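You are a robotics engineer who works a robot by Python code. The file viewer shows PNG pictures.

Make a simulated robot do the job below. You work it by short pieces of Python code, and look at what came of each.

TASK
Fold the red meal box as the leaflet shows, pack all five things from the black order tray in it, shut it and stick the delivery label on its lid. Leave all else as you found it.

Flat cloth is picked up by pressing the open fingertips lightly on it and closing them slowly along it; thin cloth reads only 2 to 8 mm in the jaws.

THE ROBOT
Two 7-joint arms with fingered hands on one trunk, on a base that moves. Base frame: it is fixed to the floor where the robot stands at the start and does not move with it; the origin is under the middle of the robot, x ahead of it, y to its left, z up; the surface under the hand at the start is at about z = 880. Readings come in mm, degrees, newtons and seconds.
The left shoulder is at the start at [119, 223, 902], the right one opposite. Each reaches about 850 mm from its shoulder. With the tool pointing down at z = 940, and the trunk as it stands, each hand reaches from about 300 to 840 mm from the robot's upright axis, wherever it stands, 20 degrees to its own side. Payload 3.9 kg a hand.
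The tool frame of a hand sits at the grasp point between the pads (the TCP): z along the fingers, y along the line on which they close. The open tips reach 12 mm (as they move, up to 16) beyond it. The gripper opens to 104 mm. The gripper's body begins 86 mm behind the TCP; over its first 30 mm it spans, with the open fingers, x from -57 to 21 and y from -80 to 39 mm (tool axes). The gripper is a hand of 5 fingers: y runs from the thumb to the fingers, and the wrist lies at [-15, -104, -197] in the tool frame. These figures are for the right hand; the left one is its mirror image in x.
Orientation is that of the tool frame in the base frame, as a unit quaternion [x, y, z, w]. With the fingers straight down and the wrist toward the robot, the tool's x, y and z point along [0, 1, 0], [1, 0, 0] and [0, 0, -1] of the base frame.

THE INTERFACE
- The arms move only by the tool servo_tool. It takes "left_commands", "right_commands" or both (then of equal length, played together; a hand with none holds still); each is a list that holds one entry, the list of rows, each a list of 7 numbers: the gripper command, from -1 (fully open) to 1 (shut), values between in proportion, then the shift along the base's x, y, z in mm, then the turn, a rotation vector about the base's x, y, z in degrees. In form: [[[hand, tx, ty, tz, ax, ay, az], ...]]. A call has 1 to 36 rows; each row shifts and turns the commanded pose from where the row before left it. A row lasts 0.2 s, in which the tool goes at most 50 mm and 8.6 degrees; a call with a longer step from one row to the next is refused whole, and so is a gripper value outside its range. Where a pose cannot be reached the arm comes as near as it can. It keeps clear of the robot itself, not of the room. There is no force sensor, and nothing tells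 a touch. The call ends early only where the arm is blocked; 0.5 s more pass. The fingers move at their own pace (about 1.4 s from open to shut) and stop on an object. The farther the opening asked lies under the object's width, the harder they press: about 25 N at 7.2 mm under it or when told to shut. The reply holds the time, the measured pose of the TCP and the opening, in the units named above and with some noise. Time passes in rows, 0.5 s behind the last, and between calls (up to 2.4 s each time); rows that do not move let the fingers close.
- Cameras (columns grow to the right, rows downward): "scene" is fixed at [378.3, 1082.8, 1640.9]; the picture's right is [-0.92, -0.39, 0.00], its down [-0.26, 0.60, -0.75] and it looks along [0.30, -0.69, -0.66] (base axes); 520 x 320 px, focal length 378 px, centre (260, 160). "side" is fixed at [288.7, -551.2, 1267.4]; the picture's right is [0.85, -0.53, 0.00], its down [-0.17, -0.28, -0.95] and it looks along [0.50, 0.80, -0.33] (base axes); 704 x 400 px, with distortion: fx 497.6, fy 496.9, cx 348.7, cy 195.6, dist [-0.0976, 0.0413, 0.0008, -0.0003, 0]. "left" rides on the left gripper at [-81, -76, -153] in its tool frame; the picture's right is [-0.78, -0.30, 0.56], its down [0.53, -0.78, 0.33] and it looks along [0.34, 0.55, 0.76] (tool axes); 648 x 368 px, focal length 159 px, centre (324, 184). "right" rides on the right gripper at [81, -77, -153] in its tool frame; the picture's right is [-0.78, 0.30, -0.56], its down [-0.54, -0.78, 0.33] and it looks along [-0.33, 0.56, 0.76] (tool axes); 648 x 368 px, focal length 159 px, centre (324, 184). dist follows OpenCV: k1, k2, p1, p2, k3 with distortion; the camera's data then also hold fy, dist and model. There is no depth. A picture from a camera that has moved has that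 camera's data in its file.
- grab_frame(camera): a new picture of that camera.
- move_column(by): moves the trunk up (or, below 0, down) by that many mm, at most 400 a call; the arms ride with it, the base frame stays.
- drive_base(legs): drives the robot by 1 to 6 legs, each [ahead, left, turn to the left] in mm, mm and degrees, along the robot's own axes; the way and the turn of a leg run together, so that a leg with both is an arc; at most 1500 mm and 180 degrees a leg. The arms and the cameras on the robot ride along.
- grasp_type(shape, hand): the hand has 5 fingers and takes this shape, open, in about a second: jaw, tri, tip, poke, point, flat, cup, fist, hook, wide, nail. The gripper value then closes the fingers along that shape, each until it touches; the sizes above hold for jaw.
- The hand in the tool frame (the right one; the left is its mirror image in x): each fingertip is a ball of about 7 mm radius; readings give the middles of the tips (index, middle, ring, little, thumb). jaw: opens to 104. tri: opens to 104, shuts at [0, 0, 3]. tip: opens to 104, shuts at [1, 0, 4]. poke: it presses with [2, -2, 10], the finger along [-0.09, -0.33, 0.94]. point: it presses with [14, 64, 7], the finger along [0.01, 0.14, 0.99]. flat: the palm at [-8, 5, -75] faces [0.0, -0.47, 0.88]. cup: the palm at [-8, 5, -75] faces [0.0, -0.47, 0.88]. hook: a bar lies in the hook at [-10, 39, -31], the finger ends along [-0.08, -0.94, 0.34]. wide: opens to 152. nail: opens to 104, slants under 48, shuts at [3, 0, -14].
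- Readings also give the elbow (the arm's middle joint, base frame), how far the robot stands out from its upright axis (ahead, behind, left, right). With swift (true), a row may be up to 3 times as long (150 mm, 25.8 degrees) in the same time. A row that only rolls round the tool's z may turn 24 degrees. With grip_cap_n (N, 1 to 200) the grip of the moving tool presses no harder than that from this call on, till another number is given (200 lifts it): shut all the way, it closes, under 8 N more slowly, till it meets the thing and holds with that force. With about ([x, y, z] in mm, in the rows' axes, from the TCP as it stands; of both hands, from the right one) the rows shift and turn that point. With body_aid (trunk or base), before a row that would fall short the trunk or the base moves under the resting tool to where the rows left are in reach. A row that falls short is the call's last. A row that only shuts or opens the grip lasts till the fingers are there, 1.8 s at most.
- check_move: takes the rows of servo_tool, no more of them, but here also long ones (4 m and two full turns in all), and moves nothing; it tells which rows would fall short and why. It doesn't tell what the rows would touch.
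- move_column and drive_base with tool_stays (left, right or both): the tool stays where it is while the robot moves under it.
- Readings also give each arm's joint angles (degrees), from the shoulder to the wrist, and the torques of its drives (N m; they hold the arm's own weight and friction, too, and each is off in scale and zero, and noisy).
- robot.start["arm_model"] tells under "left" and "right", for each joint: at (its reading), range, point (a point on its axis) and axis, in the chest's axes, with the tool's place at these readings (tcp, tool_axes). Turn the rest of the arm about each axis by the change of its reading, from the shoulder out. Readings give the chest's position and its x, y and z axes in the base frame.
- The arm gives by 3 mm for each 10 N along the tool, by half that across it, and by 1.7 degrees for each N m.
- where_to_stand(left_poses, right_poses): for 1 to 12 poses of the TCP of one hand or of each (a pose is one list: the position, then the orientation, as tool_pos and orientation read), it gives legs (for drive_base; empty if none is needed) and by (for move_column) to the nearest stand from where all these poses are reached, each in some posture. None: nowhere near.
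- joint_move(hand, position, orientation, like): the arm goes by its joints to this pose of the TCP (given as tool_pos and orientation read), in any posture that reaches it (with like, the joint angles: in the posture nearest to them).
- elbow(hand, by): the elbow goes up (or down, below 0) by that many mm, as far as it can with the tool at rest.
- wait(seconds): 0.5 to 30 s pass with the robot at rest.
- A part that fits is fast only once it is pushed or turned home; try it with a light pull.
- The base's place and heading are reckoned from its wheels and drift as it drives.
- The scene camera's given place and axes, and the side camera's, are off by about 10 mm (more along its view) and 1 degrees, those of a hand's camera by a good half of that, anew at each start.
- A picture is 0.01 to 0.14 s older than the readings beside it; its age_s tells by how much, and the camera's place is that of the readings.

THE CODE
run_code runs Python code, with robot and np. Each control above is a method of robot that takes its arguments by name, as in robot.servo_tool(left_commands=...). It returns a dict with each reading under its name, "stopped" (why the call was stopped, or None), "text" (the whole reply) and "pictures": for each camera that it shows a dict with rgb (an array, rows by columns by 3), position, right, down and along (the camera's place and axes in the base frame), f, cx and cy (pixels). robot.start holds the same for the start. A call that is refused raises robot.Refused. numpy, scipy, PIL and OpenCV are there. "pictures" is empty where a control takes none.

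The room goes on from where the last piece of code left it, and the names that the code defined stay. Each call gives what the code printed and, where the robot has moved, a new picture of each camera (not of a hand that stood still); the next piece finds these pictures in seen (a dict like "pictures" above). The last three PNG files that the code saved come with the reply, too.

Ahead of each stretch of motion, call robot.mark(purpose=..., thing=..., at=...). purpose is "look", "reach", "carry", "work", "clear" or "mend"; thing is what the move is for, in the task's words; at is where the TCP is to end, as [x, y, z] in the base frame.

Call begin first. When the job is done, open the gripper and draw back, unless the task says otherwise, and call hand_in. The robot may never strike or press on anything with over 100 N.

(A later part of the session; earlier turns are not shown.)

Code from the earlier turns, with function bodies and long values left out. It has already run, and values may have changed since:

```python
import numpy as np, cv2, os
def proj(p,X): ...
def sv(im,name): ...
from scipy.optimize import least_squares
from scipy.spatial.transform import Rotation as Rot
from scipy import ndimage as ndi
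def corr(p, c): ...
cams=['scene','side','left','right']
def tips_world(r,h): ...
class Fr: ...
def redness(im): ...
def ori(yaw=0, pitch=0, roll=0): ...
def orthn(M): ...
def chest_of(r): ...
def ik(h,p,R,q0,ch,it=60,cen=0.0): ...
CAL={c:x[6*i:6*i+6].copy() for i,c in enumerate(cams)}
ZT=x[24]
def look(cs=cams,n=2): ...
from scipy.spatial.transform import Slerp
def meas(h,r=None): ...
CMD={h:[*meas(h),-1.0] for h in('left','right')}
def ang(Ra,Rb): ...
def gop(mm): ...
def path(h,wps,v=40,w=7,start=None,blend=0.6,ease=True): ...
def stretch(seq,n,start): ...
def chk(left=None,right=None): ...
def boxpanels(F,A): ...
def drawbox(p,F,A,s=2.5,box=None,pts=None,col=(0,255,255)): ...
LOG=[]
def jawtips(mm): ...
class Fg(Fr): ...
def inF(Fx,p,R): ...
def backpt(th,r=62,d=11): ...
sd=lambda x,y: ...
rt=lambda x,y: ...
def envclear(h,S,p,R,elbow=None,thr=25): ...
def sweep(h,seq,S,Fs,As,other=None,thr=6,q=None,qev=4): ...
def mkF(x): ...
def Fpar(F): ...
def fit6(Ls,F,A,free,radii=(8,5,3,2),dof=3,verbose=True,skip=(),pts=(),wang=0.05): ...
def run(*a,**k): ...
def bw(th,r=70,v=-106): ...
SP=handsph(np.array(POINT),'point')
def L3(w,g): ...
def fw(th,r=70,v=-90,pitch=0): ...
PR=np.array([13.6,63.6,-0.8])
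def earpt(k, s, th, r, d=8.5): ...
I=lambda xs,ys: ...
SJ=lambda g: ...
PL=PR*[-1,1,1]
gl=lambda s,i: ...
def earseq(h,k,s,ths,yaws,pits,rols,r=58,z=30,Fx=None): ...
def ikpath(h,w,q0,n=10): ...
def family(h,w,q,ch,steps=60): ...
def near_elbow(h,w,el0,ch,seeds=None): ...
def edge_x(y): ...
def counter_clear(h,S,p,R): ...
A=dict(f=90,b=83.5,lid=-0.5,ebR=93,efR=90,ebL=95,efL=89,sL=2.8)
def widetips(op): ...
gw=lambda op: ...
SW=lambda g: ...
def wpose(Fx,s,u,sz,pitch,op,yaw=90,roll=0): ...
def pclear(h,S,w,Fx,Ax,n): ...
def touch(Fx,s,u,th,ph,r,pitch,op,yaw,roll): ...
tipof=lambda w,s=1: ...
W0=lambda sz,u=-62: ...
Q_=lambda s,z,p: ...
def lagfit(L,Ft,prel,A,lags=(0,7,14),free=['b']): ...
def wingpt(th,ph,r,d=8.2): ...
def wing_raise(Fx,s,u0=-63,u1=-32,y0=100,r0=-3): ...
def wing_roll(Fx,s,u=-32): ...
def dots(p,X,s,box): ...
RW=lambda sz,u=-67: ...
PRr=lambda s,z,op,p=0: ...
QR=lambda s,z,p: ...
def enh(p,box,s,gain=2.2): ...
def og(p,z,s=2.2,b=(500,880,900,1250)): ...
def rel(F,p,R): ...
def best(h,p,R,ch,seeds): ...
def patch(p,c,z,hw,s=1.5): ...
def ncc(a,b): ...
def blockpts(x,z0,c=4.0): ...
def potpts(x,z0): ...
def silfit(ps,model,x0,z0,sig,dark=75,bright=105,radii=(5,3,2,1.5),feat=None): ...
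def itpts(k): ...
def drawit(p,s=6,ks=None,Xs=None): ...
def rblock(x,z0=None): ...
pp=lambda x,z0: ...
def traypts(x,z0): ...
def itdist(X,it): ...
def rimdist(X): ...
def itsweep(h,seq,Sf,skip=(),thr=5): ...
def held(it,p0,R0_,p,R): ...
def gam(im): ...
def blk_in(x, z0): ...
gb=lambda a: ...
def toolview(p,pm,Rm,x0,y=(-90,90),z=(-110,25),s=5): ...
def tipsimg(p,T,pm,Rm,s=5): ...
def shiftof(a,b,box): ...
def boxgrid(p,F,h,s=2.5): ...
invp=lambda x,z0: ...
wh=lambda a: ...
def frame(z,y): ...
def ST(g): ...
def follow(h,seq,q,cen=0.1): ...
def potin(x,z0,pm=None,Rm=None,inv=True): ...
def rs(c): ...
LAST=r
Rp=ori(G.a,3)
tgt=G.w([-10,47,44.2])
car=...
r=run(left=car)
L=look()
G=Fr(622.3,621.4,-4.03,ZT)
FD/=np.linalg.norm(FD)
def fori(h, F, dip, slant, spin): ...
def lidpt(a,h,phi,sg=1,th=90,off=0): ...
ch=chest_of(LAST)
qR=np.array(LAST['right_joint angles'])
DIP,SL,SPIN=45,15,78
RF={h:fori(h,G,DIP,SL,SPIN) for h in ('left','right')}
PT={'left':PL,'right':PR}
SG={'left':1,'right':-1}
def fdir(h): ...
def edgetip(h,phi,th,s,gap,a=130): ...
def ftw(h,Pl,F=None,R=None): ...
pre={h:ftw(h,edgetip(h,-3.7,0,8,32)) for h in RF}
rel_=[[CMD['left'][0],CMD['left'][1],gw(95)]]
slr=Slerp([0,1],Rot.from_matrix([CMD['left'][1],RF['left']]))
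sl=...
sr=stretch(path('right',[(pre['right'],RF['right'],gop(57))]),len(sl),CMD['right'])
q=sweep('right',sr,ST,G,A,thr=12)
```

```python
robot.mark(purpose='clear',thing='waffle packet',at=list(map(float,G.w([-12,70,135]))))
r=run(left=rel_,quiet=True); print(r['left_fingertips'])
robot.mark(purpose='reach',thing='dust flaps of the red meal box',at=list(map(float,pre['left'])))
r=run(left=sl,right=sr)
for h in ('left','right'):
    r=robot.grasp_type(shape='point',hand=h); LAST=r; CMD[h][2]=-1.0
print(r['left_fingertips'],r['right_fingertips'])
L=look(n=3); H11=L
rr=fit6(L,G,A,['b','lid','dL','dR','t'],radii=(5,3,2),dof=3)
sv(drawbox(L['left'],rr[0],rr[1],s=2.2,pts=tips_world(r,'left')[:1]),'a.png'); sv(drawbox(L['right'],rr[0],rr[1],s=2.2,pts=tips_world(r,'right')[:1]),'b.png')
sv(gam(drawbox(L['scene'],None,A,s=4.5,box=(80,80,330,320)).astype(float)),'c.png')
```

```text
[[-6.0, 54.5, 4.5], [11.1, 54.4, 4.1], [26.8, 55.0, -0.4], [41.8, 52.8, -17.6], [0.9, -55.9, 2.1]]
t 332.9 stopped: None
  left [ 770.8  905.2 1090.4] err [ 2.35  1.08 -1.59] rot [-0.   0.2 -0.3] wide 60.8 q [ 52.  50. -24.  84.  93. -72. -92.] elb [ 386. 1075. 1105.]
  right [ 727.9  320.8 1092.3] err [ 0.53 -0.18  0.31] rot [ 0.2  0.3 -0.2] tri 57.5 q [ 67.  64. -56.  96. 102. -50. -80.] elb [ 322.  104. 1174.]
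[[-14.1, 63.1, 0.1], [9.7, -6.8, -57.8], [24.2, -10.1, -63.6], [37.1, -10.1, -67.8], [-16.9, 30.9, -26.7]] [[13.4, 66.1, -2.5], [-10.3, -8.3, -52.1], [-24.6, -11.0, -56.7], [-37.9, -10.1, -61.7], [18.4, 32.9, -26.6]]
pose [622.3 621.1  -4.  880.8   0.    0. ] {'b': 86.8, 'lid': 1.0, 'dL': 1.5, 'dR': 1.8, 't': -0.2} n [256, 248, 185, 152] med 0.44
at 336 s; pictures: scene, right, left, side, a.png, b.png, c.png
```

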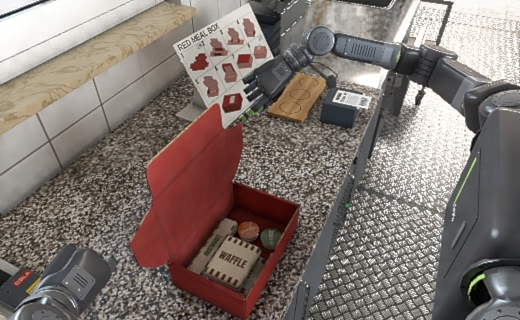

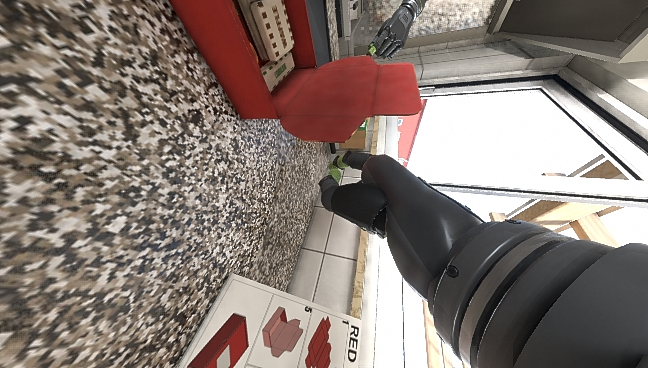

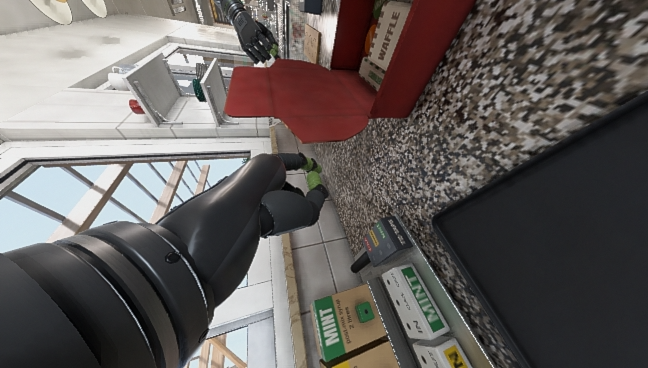

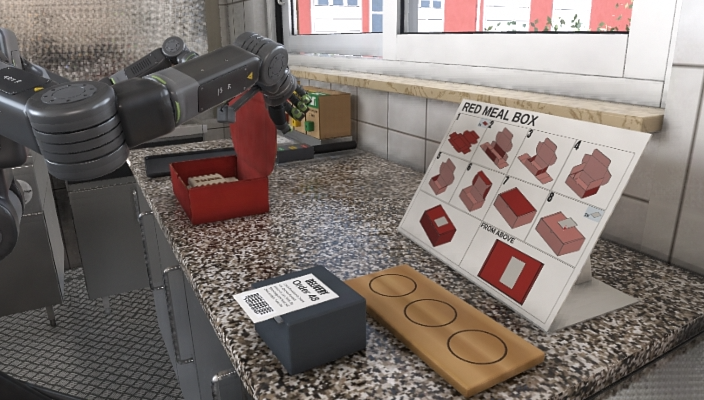

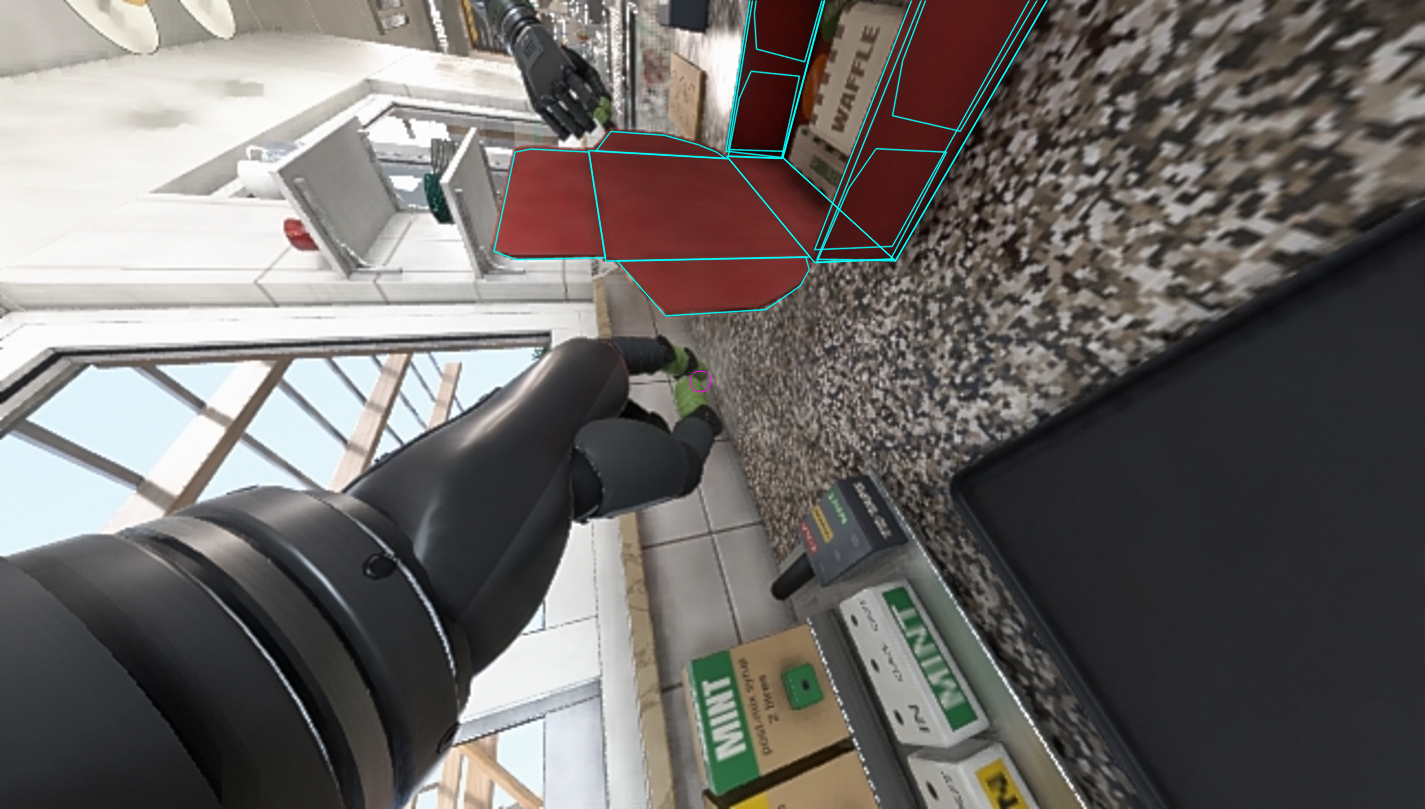

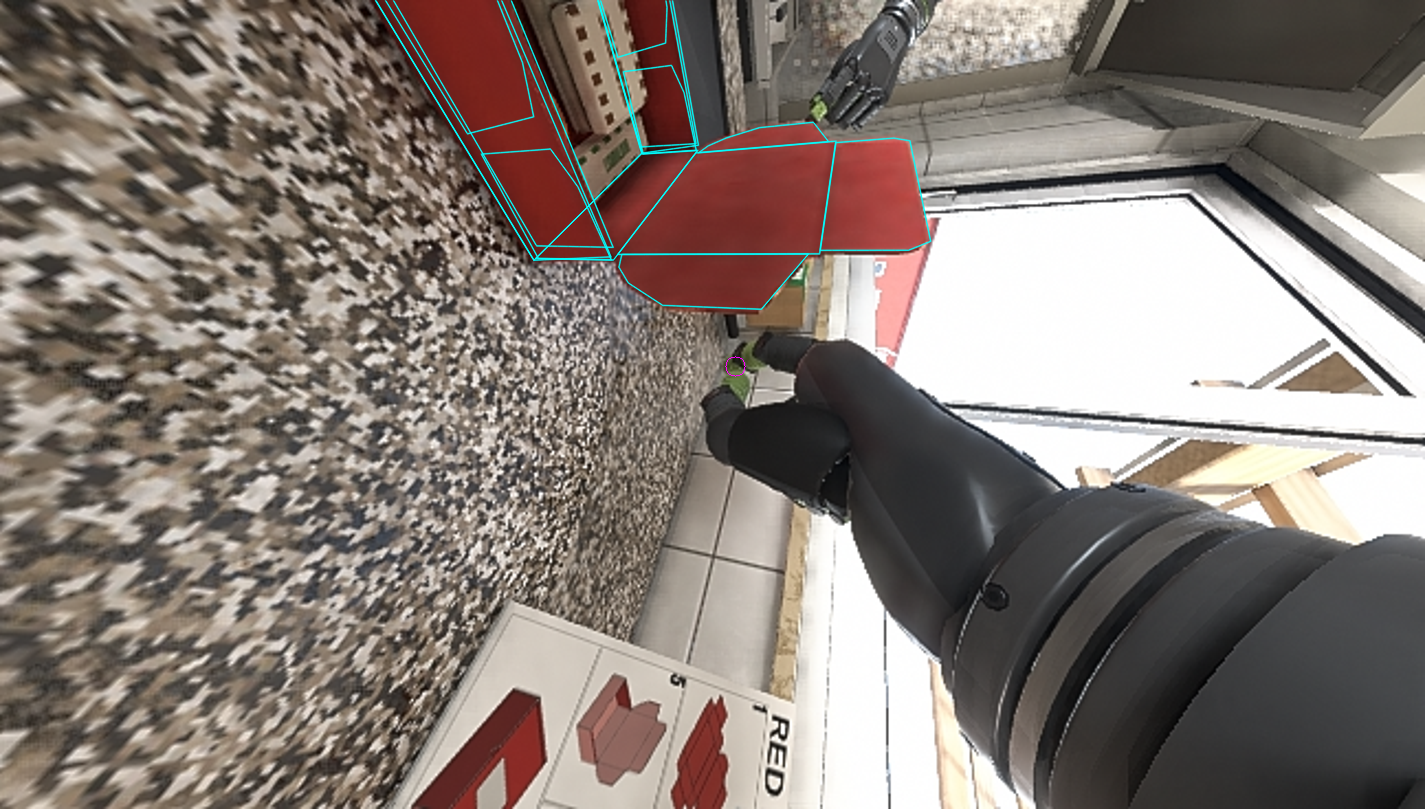

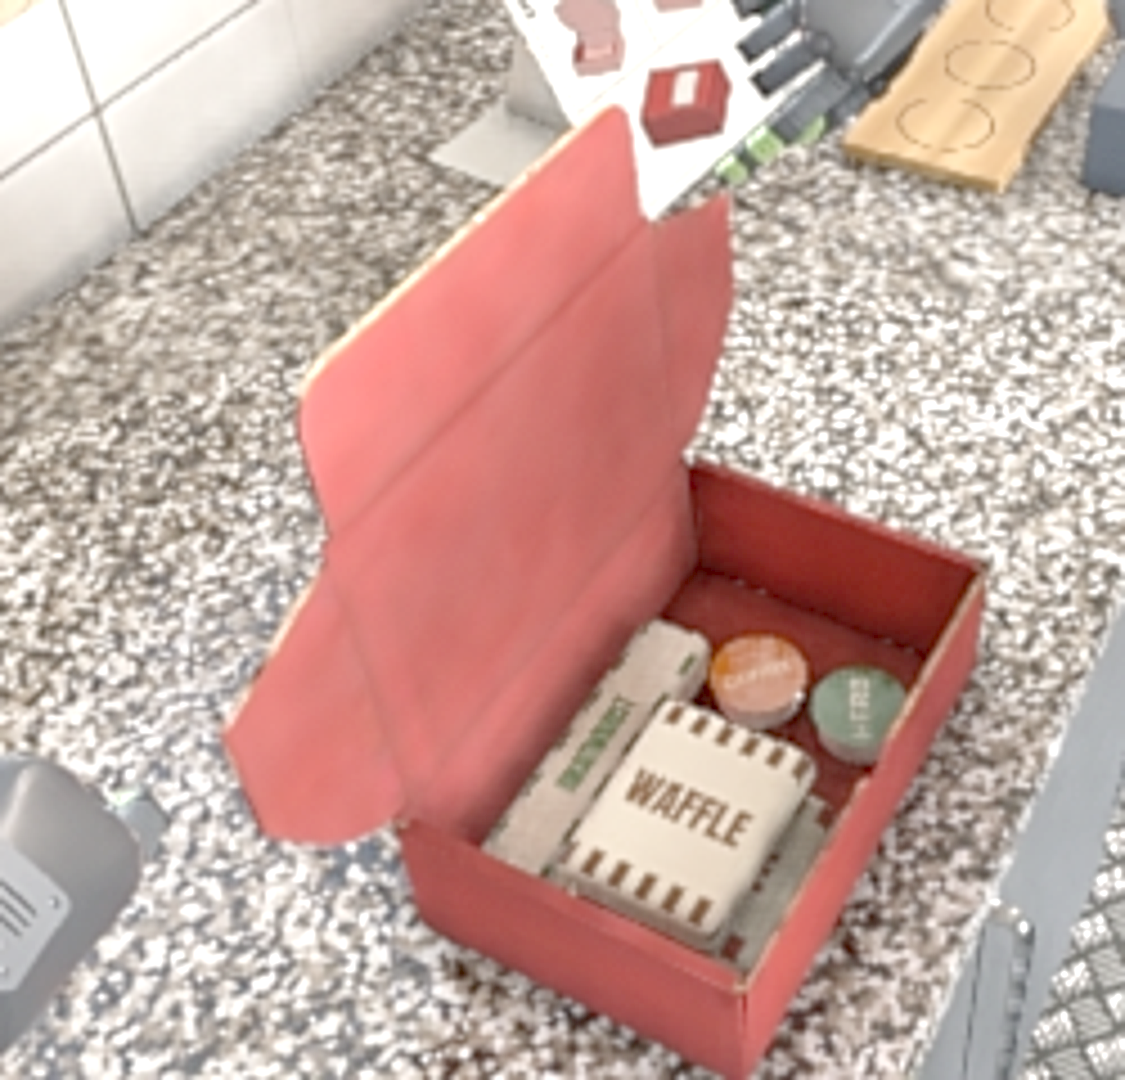

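```python
G=Fr(622.3,621.2,-4.0,ZT); A2=dict(rr[1])
def edgeplane(p,a,b,Rr=4):
    I=cv2.GaussianBlur(redness(p['rgb']),(0,0),0.6); X=np.linspace(a,b,24)[3:-3]; u=proj(p,X); t=u[-1]-u[0]; t/=np.linalg.norm(t); n=np.array([-t[1],t[0]])
    ss=np.arange(-Rr-2,Rr+2.01,.25); pr=ndi.map_coordinates(I,[u[:,1,None]+ss*n[1]-.5,u[:,0,None]+ss*n[0]-.5],order=1,mode='nearest')
    if pr[:,0].mean()<pr[:,-1].mean(): pr=pr[:,::-1]; n=-n
    m=np.median(pr,0); th=(m[:4].mean()+m[-4:].mean())/2; j=np.where((m[:-1]>th)&(m[1:]<=th))[0]
    if len(j)==0 or m[:4].mean()-m[-4:].mean()<0.25: return None
    j=j[0]; s=ss[j]+.25*(m[j]-th)/(m[j]-m[j+1]); return u+n*s,n,s
P=boxpanels(G,A2)
for k in ('dL','dR'):
    a,b=P[k][3],P[k][4]; rows=[]
    for c in cams:
        e=edgeplane(L[c],a,b)
        if e is None: print(k,c,None); continue
        rows.append((L[c],e[0],e[1])); print(k,c,'px off',round(e[2],2),'mm/px',round(((a+b)/2-L[c]['position'])@L[c]['along']/L[c]['f'],2))
    X=np.linspace(a,b,24)[3:-3]
    for use in (rows,rows[-2:]):
        s=least_squares(lambda d:np.concatenate([(proj(p,X+G.R@[d[0],d[1],0])-u)@n for p,u,n in use]+[d*0.05]),[0,0]); print('  ',k,'model mid',G.l((a+b)/2).round(1),'shift',s.x.round(1))
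print({h:G.l(tips_world(LAST,h)[0]).round(1) for h in ('left','right')},{h:G.l(CMD[h][0]+CMD[h][1]@PT[h]).round(1) for h in ('left','right')})
for h in ('left','right'): print(h,meas(h)[0]-CMD[h][0])
```

```text
dL scene px off 1.12 mm/px 1.74
dL side None
dL left px off 0.06 mm/px 1.45
dL right px off -0.2 mm/px 2.86
   dL model mid [ 93.7 192.  184.6] shift [0.1 1.2]
   dL model mid [ 93.7 192.  184.6] shift [ 0.4 -0.4]
dR scene px off 0.34 mm/px 2.42
dR side px off 0.67 mm/px 2.11
dR left px off 0.68 mm/px 2.87
dR right px off 2.45 mm/px 1.47
   dR model mid [  93.4 -192.   184.6] shift [ 0.5 -4.5]
   dR model mid [  93.4 -192.   184.6] shift [-0.2 -5.9]
{'left': array([117. , 230.5, 202.7]), 'right': array([ 114.4, -225.8,  207.3])} {'left': array([114.8, 228.6, 205.2]), 'right': array([ 114.6, -228.4,  205.2])}
left [ 2.35  1.18 -1.59]
right [0.63 0.02 0.21]
at 336 s; pictures: none, as the robot has not moved
```

```python
MNT={}
for h in ('left','right'):
    ps_=[];Rs=[]
    for r_,c_ in LOG[-40:]:
        if h in r_.get('pictures',{}):
            p=r_['pictures'][h]; pm,Rm=meas(h,r_); ps_.append(Rm.T@(np.array(p['position'])-pm)); Rs.append(Rm.T@np.c_[p['right'],p['down'],p['along']])
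    MNT[h]=(np.mean(ps_,0),orthn(np.mean(Rs,0))); print(h,len(ps_),MNT[h][0],np.std(ps_,0))
def cmdpic(h,p,pose=None):
    pm,Rm=pose or CMD[h][:2]; q=dict(p); q['position']=pm+Rm@MNT[h][0]; M=Rm@MNT[h][1]; q['right'],q['down'],q['along']=M.T
    return corr(q,CAL[h])
for h,k in (('left','dL'),('right','dR')):
    p=cmdpic(h,L[h]); print(h,'pose diff',G.R.T@(L[h]['position']-p['position']),np.degrees(np.cross(p['along'],L[h]['along'])))
    a,b=P[k][3],P[k][4]; e=edgeplane(p,a,b); X=np.linspace(a,b,24)[3:-3]
    s=least_squares(lambda d:(proj(p,X+G.R@[0,d[0],0])-e[0])@e[1],[0.]); print('  shift v',s.x)
    tip=CMD[h][0]+CMD[h][1]@(np.array(LAST[h+'_fingertips'][0]))
    u=proj(p,tip)[0]; bx=(int(u[0]-45),int(u[1]-55),int(u[0]+45),int(u[1]+25))
    sv(gam(drawbox(p,G,A2,s=10,box=bx,pts=[tip-CMD[h][1]@(FD*[-SG[h],1,1])*s_ for s_ in (0,22)]).astype(float)),h+'.png')
```

```text
numpy/_core/fromnumeric.py:3860: RuntimeWarning: Mean of empty slice.
  return _methods._mean(a, axis=axis, dtype=dtype,
numpy/_core/_methods.py:144: RuntimeWarning: invalid value encountered in scalar divide
  ret = ret.dtype.type(ret / rcount)
Traceback (most recent call last):
  File "code195", line 7, in <module>
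    MNT[h]=(np.mean(ps_,0),orthn(np.mean(Rs,0))); print(h,len(ps_),MNT[h][0],np.std(ps_,0))
                           ~~~~~^^^^^^^^^^^^^^^
  File "code10", line 6, in orthn
    U,_,Vt=np.linalg.svd(M); return U@Vt
           ~~~~~~~~~~~~~^^^
numpy.linalg.LinAlgError: 0-dimensional array given. Array must be at least two-dimensional
at 336 s; pictures: none, as the robot has not moved
```

```python
for h in ('left','right'):
    p=robot.start['pictures'][h]; pm,Rm=meas(h,robot.start); MNT[h]=(Rm.T@(np.array(p['position'])-pm),orthn(Rm.T@np.c_[p['right'],p['down'],p['along']])); print(h,MNT[h][0],MNT[h][1].T.round(3))
def cmdpic(h,p,pose=None):
    pm,Rm=pose or CMD[h][:2]; q=dict(p); q['position']=pm+Rm@MNT[h][0]; M=Rm@MNT[h][1]; q['right'],q['down'],q['along']=M.T
    return corr(q,CAL[h])
for h,k in (('left','dL'),('right','dR')):
    p=cmdpic(h,L[h]); print(h,'pose diff',G.R.T@(L[h]['position']-p['position']),np.degrees(np.cross(p['along'],L[h]['along'])))
    a,b=P[k][3],P[k][4]; e=edgeplane(p,a,b); X=np.linspace(a,b,24)[3:-3]
    s=least_squares(lambda d:(proj(p,X+G.R@[0,d[0],0])-e[0])@e[1],[0.]); print('  shift v',s.x)
    tip=CMD[h][0]+CMD[h][1]@(np.array(LAST[h+'_fingertips'][0]))
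    u=proj(p,tip)[0]; bx=(int(u[0]-45),int(u[1]-55),int(u[0]+45),int(u[1]+25))
    sv(gam(drawbox(p,G,A2,s=10,box=bx,pts=[tip-CMD[h][1]@(FD*[-SG[h],1,1])*s_ for s_ in (0,22)]).astype(float)),h+'.png')
```

```text
left [ -81.53  -78.2  -152.47] [[-0.78 -0.3   0.56]
 [ 0.53 -0.78  0.33]
 [ 0.34  0.56  0.76]]
right [  80.4  -75.4 -152.9] [[-0.78  0.3  -0.56]
 [-0.54 -0.78  0.33]
 [-0.33  0.55  0.76]]
left pose diff [-0.37 -0.93 -0.08] [ 0.01  0.22 -0.46]
  shift v [4.65]
right pose diff [-0.82 -3.45 -0.3 ] [-0.04  0.   -0.11]
  shift v [-2.57]
at 336 s; pictures: left.png, right.png
```

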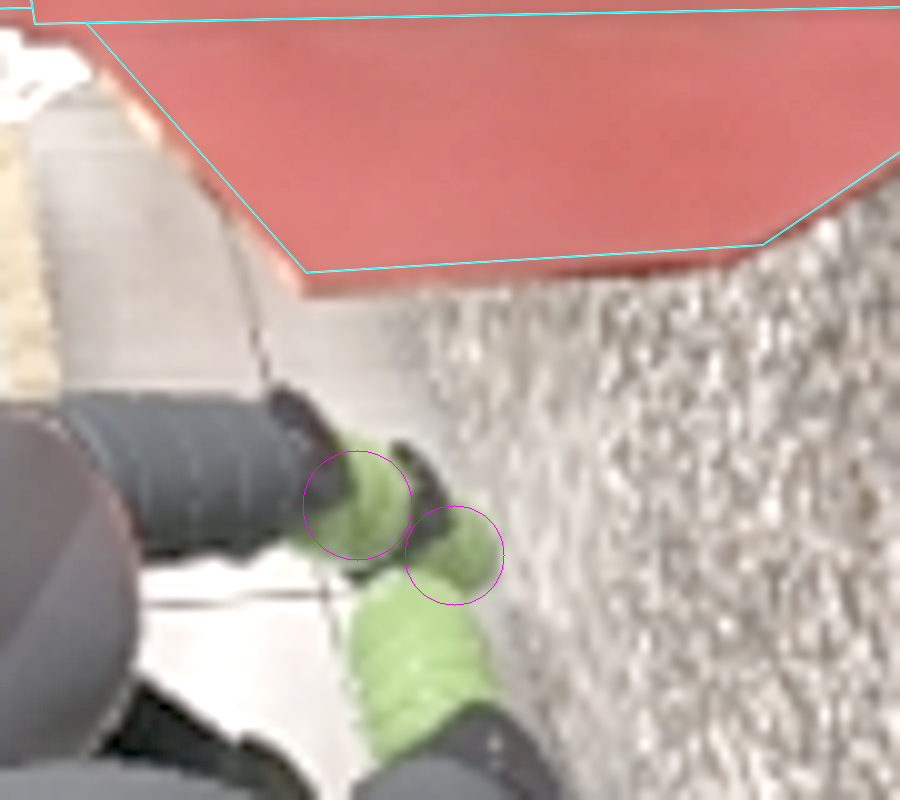

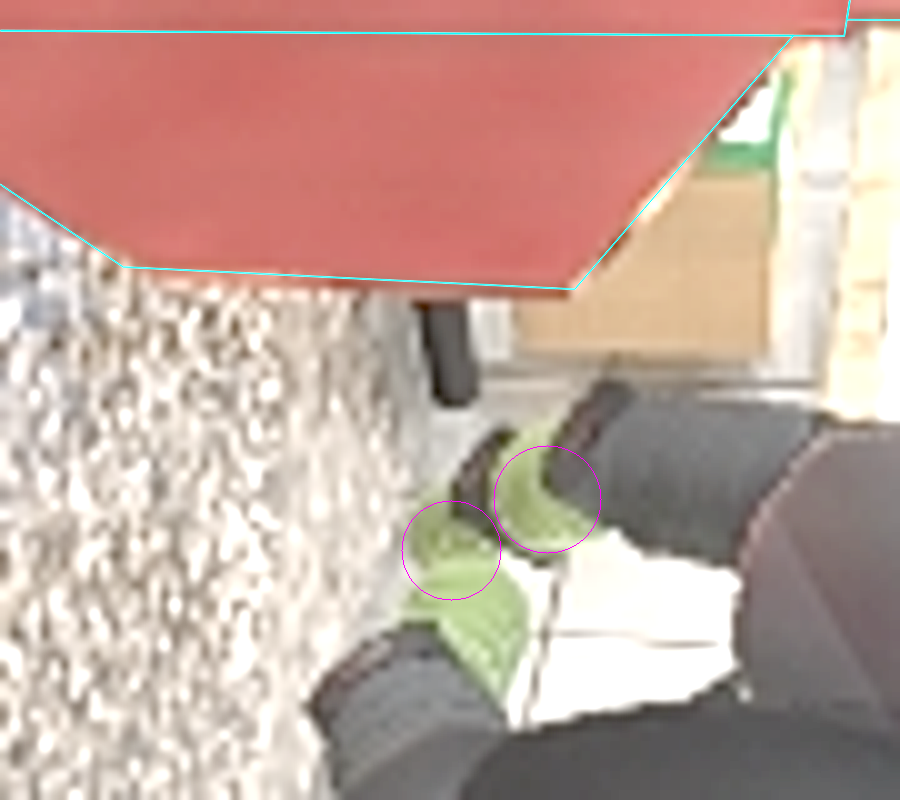

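```python
def grabavg(c,n=12):
    ps_=[robot.grab_frame(camera=c)['pictures'][c] for i in range(n)]; p=dict(ps_[-1])
    p['rgb']=np.clip(np.mean([q['rgb'].astype(np.float32) for q in ps_],0),0,255).astype(np.uint8)
    Pp=np.array([q['position'] for q in ps_]); p['position']=Pp.mean(0); M=orthn(np.mean([np.c_[q['right'],q['down'],q['along']] for q in ps_],0)); p['right'],p['down'],p['along']=M.T
    p['sd']=Pp.std(0); return p
for h in ('left','right'):
    p=grabavg(h); print(h,p['sd'],CMD[h][1].T@(p['position']-CMD[h][0]))
```

```text
left [0. 0. 0.] [ -81.88  -77.25 -152.62]
right [0. 0. 0.] [  81.13  -78.87 -153.4 ]
at 336 s; pictures: none, as the robot has not moved
```

```python
CMD['left'][0]=CMD['left'][0]+[1.5,0.3,-0.7]
A=A2; A.update(dL=1.5,dR=1.8,t=0)
S0={h:edgetip(h,-2.2,1.5,31,2.0+2.5) for h in RF}
S1={h:S0[h]+[-17,-SG[h]*5.0,0] for h in RF}
seq={h:path(h,[(ftw(h,S0[h]+[0,SG[h]*5,0]),RF[h],-1.0,13),(ftw(h,S0[h]),None,None,5),(ftw(h,S1[h]),None,None,4.5)],blend=0.3) for h in RF}
print(S0,S1,len(seq['left']),len(seq['right']))
n=max(len(s) for s in seq.values()); seq={h:stretch(seq[h],n,CMD[h]) if len(seq[h])<n else seq[h] for h in seq}
robot.mark(purpose='work',thing='dust flaps of the red meal box',at=list(map(float,ftw('left',S1['left']))))
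r=run(left=seq['left'],right=seq['right'])
def rep(r,free=['b','lid','dL','dR'],radii=(6,4,3,2),init=None):
    global L,rr
    L=look(n=3); B=dict(A); B.update(init or {})
    rr=fit6(L,G,B,free,radii=radii,dof=3)
    for h in ('left','right'):
        pm,Rm=meas(h,r); print(h,'tip tool',r[h+'_fingertips'][0],'tcp err',(G.R.T@(pm-CMD[h][0])).round(1),'tip',rr[0].l(tips_world(r,h)[0]).round(1))
    ims=[]
    for h in ('left','right'):
        u=proj(L[h],tips_world(r,h)[0])[0]; bx=(int(u[0]-90),int(u[1]-140),int(u[0]+90),int(u[1]+30))
        ims.append(gam(drawbox(L[h],rr[0],rr[1],s=4.5,box=bx).astype(float)))
    sv(np.concatenate(ims,1),'a.png'); sv(gam(drawbox(L['scene'],rr[0],rr[1],s=4.5,box=(80,80,330,320)).astype(float)),'b.png')
rep(r,init=dict(lid=5,dL=5,dR=5))
```

```text
{'left': array([118.06, 197.69, 189.16]), 'right': array([ 118.06, -197.71,  189.16])} {'left': array([101.06, 192.69, 189.16]), 'right': array([ 101.06, -192.71,  189.16])} 9 9
t 338.4 stopped: None
  left [ 751.8  870.1 1077.3] err [-0.41  0.88  1.32] rot [-0.1  0.2 -0.4] point 96.1 q [ 48.  49. -25.  92.  90. -68. -86.] elb [ 373. 1078. 1090.]
  right [ 717.7  356.3 1077.7] err [ 1.34 -1.19  1.72] rot [ 0.3  0.3 -0.2] point 96.1 q [ 65.  62. -58. 102.  95. -46. -73.] elb [ 320.  105. 1168.]
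pose [622.5 621.2  -4.1 880.8   0.    0. ] {'b': 86.6, 'lid': 5.4, 'dL': 5.9, 'dR': 2.9} n [251, 227, 179, 173] med 0.41
left tip tool [-13.4, 59.8, 1.1] tcp err [-0.5  0.9  1.3] tip [101.1 197.5 189.3]
right tip tool [13.3, 60.9, 1.2] tcp err [ 1.4 -1.1  1.7] tip [ 104.4 -196.2  189.9]
at 338 s; pictures: scene, right, left, side, a.png, b.png
```

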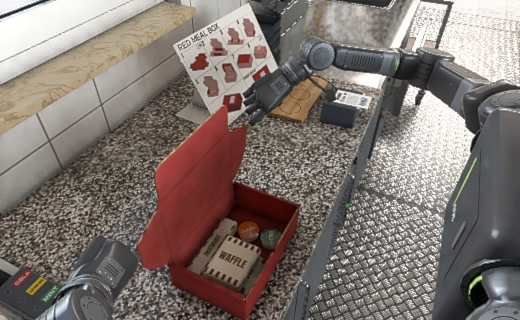

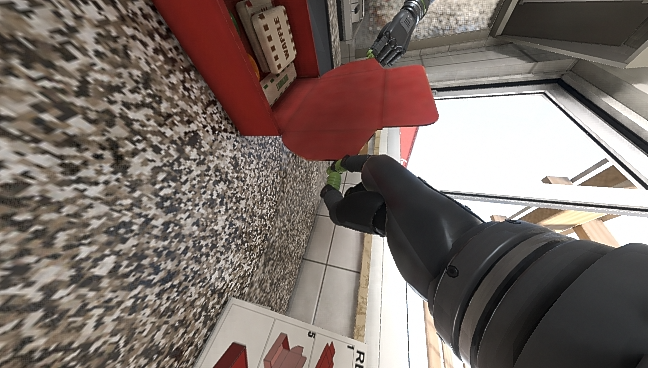

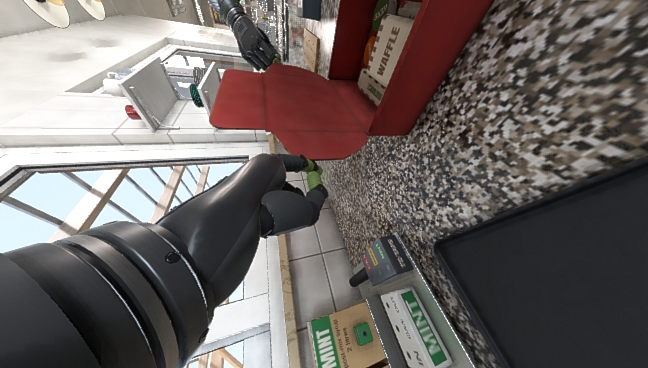

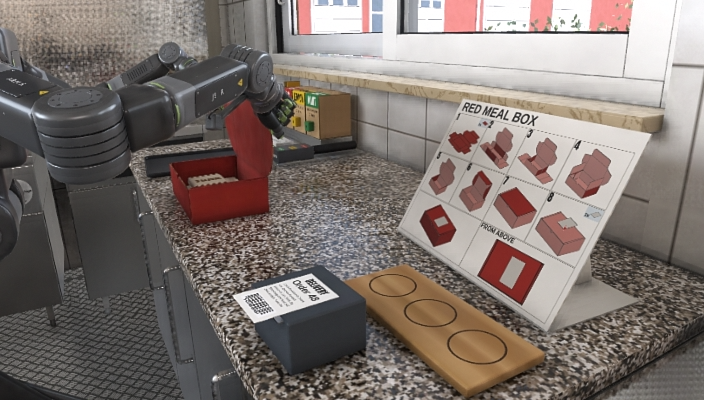

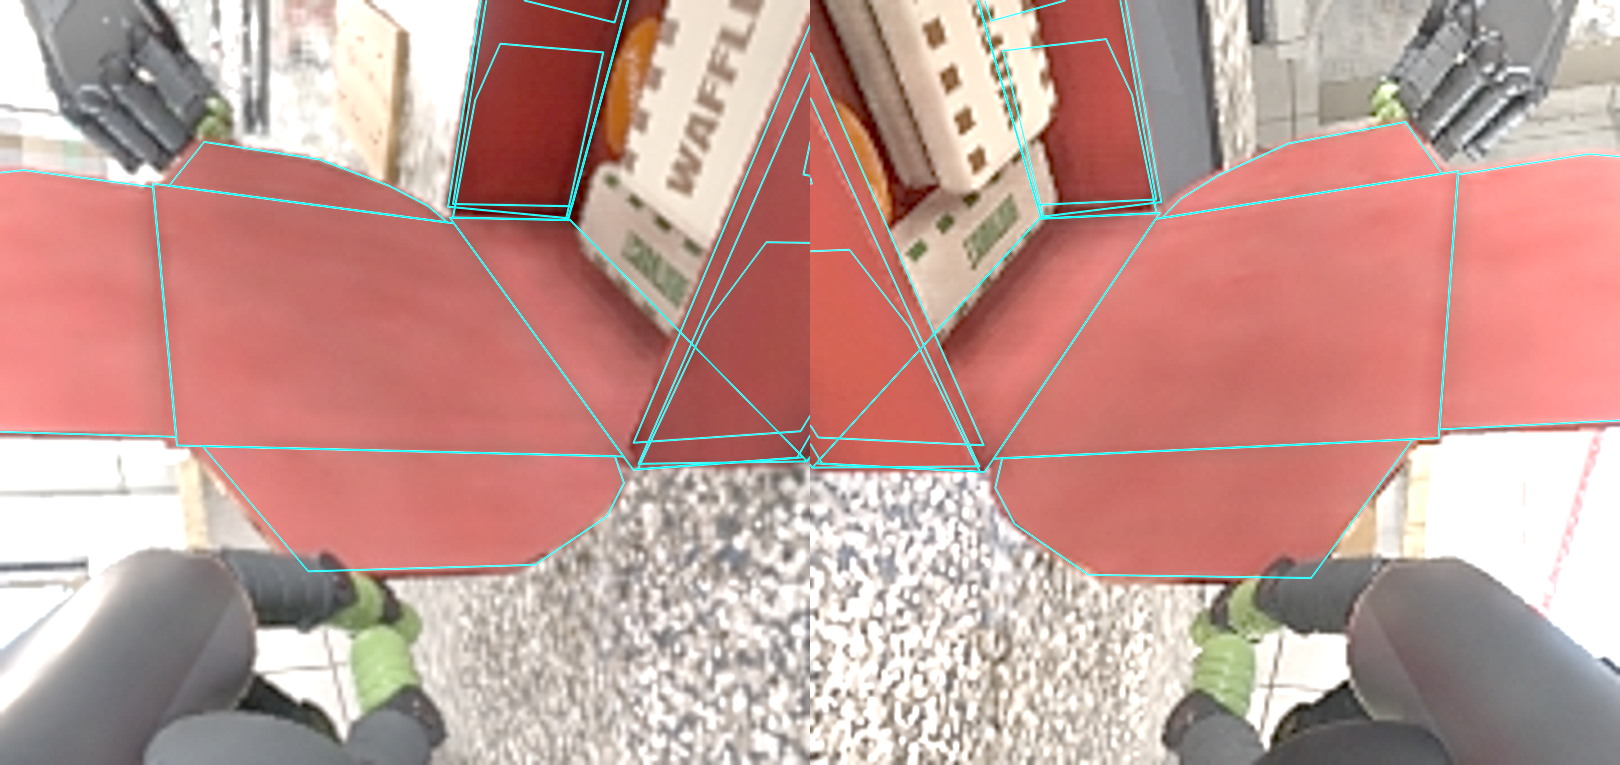

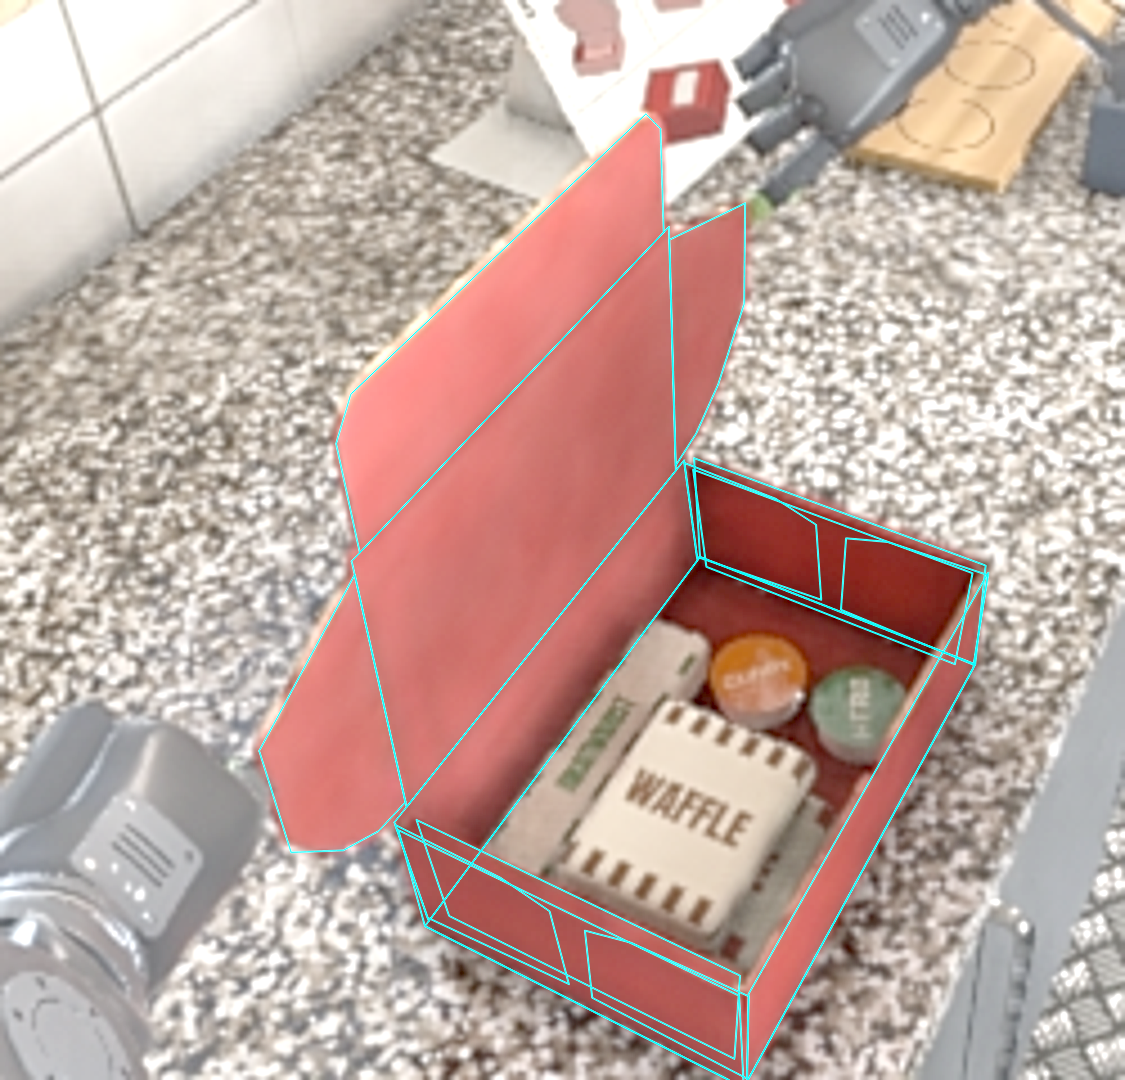

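```python
A.update(rr[1]); PH=2.5
def arcpt(h,th,extra): return S1[h]+lidpt(130,71,PH,SG[h],th)-lidpt(130,71,2.0,SG[h],4.5)+[0,-SG[h]*extra,0]
seq={h:[[ftw(h,arcpt(h,th,ex)),RF[h],-1.0] for th,ex in ((8,0.6),(13,1.3),(19,1.8),(26,1.8),(34,1.5),(41,1.0),(46,0.8))] for h in RF}
r=run(left=seq['left'],right=seq['right'])
rep(r,init=dict(lid=5.5,dL=45,dR=45),radii=(10,6,4,3,2))
```

```text
t 340.3 stopped: None
  left [ 702.8  849.9 1074.3] err [-1.38 -0.36  0.4 ] rot [ 0.1  0.2 -0.4] point 96.1 q [ 40.  54. -22. 105.  89. -64. -78.] elb [ 341. 1099. 1089.]
  right [ 672.5  382.3 1073.9] err [ 1.06 -0.64  0.  ] rot [ 0.3  0.3 -0. ] point 0.0 q [ 63.  67. -58. 114.  88. -43. -62.] elb [ 299.   94. 1172.]
pose [619.8 621.8  -4.5 880.8   0.    0. ] {'b': 89.2, 'lid': 6.7, 'dL': 47.3, 'dR': 40.4} n [245, 232, 285, 333] med 0.53
left tip tool [-14.1, 64.0, -1.1] tcp err [-1.3 -0.5  0.4] tip [ 53.3 169.7 187.3]
right tip tool [14.2, 64.4, -0.4] tcp err [ 1.1 -0.6  0. ] tip [  59.4 -170.1  186.8]
at 340 s; pictures: scene, right, left, side, a.png, b.png
```

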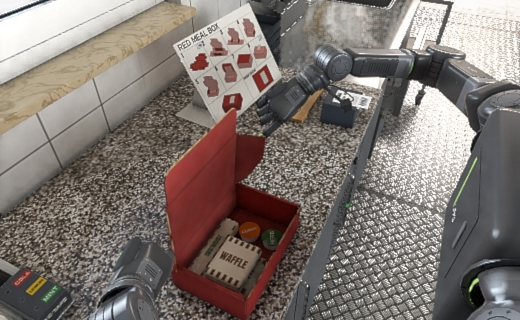

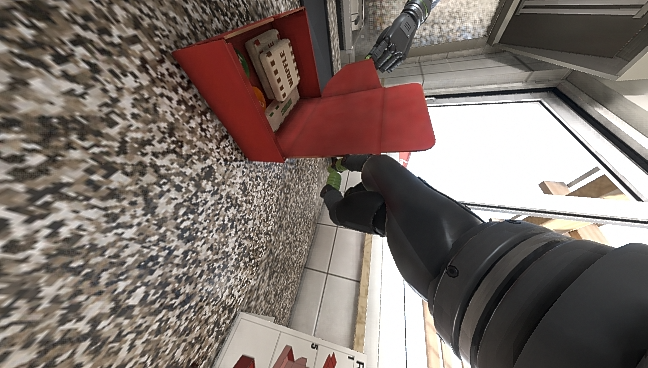

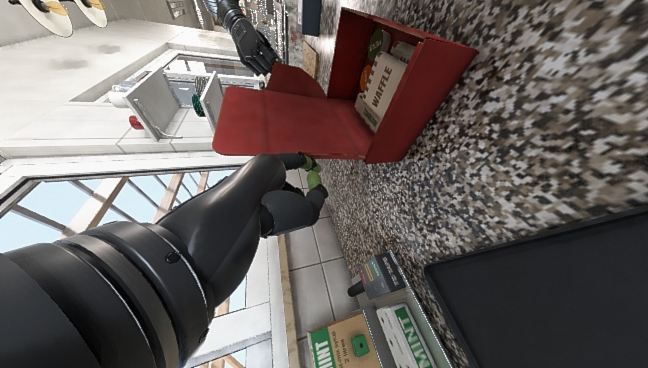

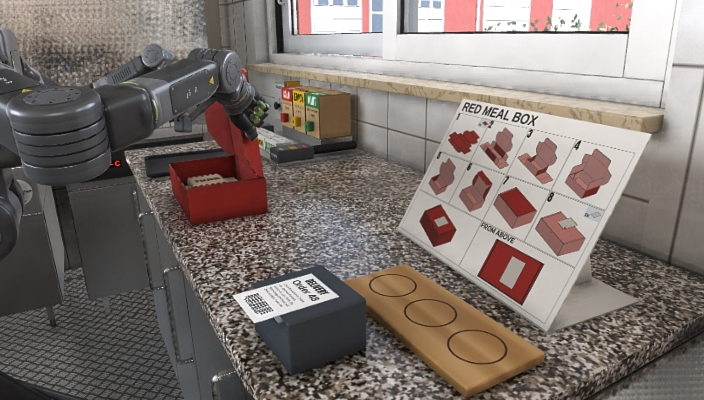

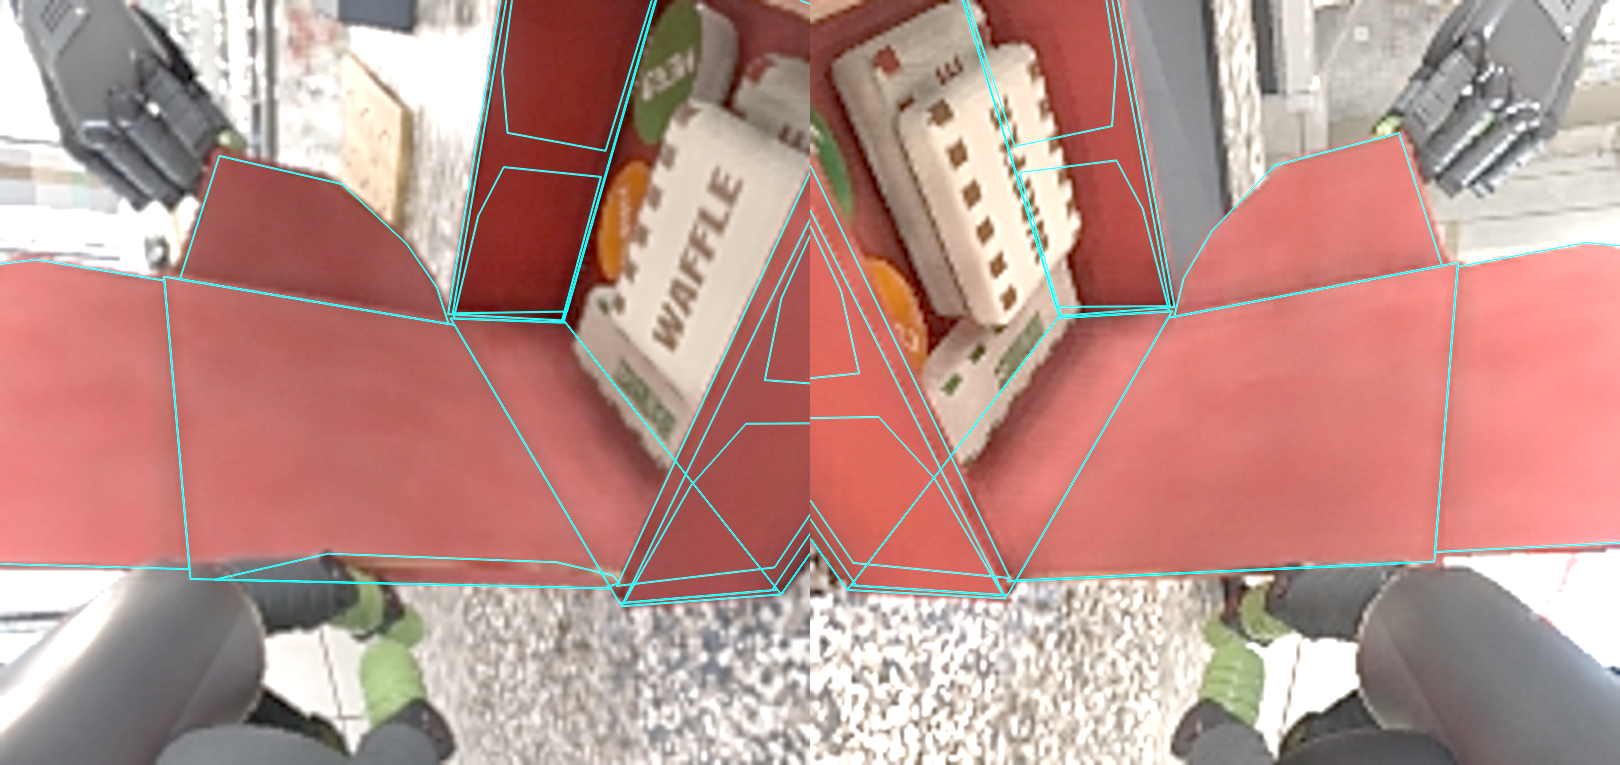

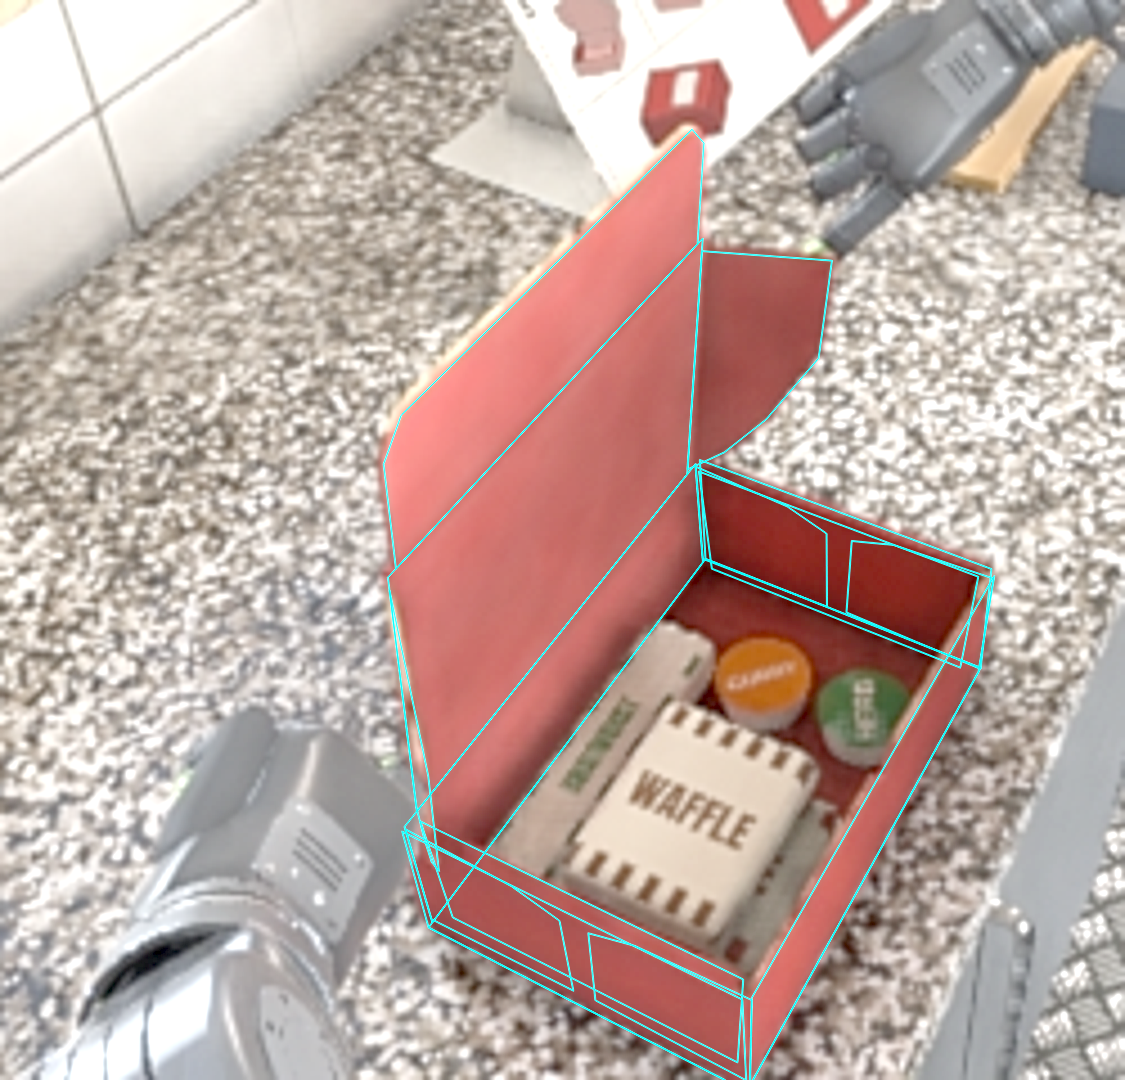

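```python
G=Fr(*rr[0].o[:2],rr[0].a,ZT); A.update(rr[1])
def hingeu(A): return 87+80*np.cos(np.radians(A['b']))
def lidpt(a,h,phi,sg=1,th=90,off=0):
    f=np.radians(phi); t=np.radians(th); hh=h*np.sin(t)-off*np.cos(t); vv=121+h*np.cos(t)+off*np.sin(t)
    return np.array([hingeu(A)-a*np.sin(f)-hh*np.cos(f),sg*vv,81.1+a*np.cos(f)-hh*np.sin(f)])
T0={h:G.l(CMD[h][0]+CMD[h][1]@PT[h]) for h in RF}; print(T0)
TF={h:lidpt(111,42,5.5,SG[h],92.5,8.4)+[0,-SG[h]*1.5,0] for h in RF}; print(TF)
seq={}
for h in RF:
    th0=44; ths=[52,61,70,78,85,89,91]; d=[lidpt(130,71,6,SG[h],t)-lidpt(130,71,6,SG[h],th0) for t in ths]
    corr_=TF[h]-(T0[h]+d[-1]); print(h,corr_)
    seq[h]=[[ftw(h,T0[h]+d[i]+corr_*(t-th0)/(91-th0)),RF[h],-1.0] for i,t in enumerate(ths)]
r=run(left=seq['left'],right=seq['right'])
rep(r,init=dict(dL=91,dR=91),radii=(10,6,4,3,2))
```

```text
{'left': array([ 55.69, 170.49, 187.08]), 'right': array([  58.41, -170.38,  187.08])}
{'left': array([ 35.38, 126.06, 187.53]), 'right': array([  35.38, -126.06,  187.53])}
left [1.24 7.89 2.72]
right [-1.48 -7.99  2.72]
t 342.2 stopped: None
  left [ 680.6  807.4 1074.8] err [ 0.12 -0.15  0.45] rot [ 0.2  0.2 -0.3] point 96.1 q [ 40.  53. -25. 114.  82. -63. -69.] elb [ 348. 1090. 1085.]
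  right [ 652.   426.9 1074.5] err [ 0.08 -2.02  0.15] rot [-0.2  0.2 -0.1] point 0.0 q [ 65.  64. -61. 121.  75. -44. -47.] elb [ 319.  105. 1169.]
pose [618.6 622.1  -4.3 880.8   0.    0. ] {'b': 88.5, 'lid': 6.8, 'dL': 90.1, 'dR': 87.8} n [185, 271, 252, 243] med 0.39
left tip tool [-14.7, 60.9, 1.8] tcp err [ 0.1 -0.1  0.4] tip [ 37.8 128.2 185.1]
right tip tool [14.6, 62.2, 0.6] tcp err [ 0.2 -2.   0.1] tip [  36.8 -129.7  185.7]
at 342 s; pictures: scene, right, left, side, a.png, b.png
```

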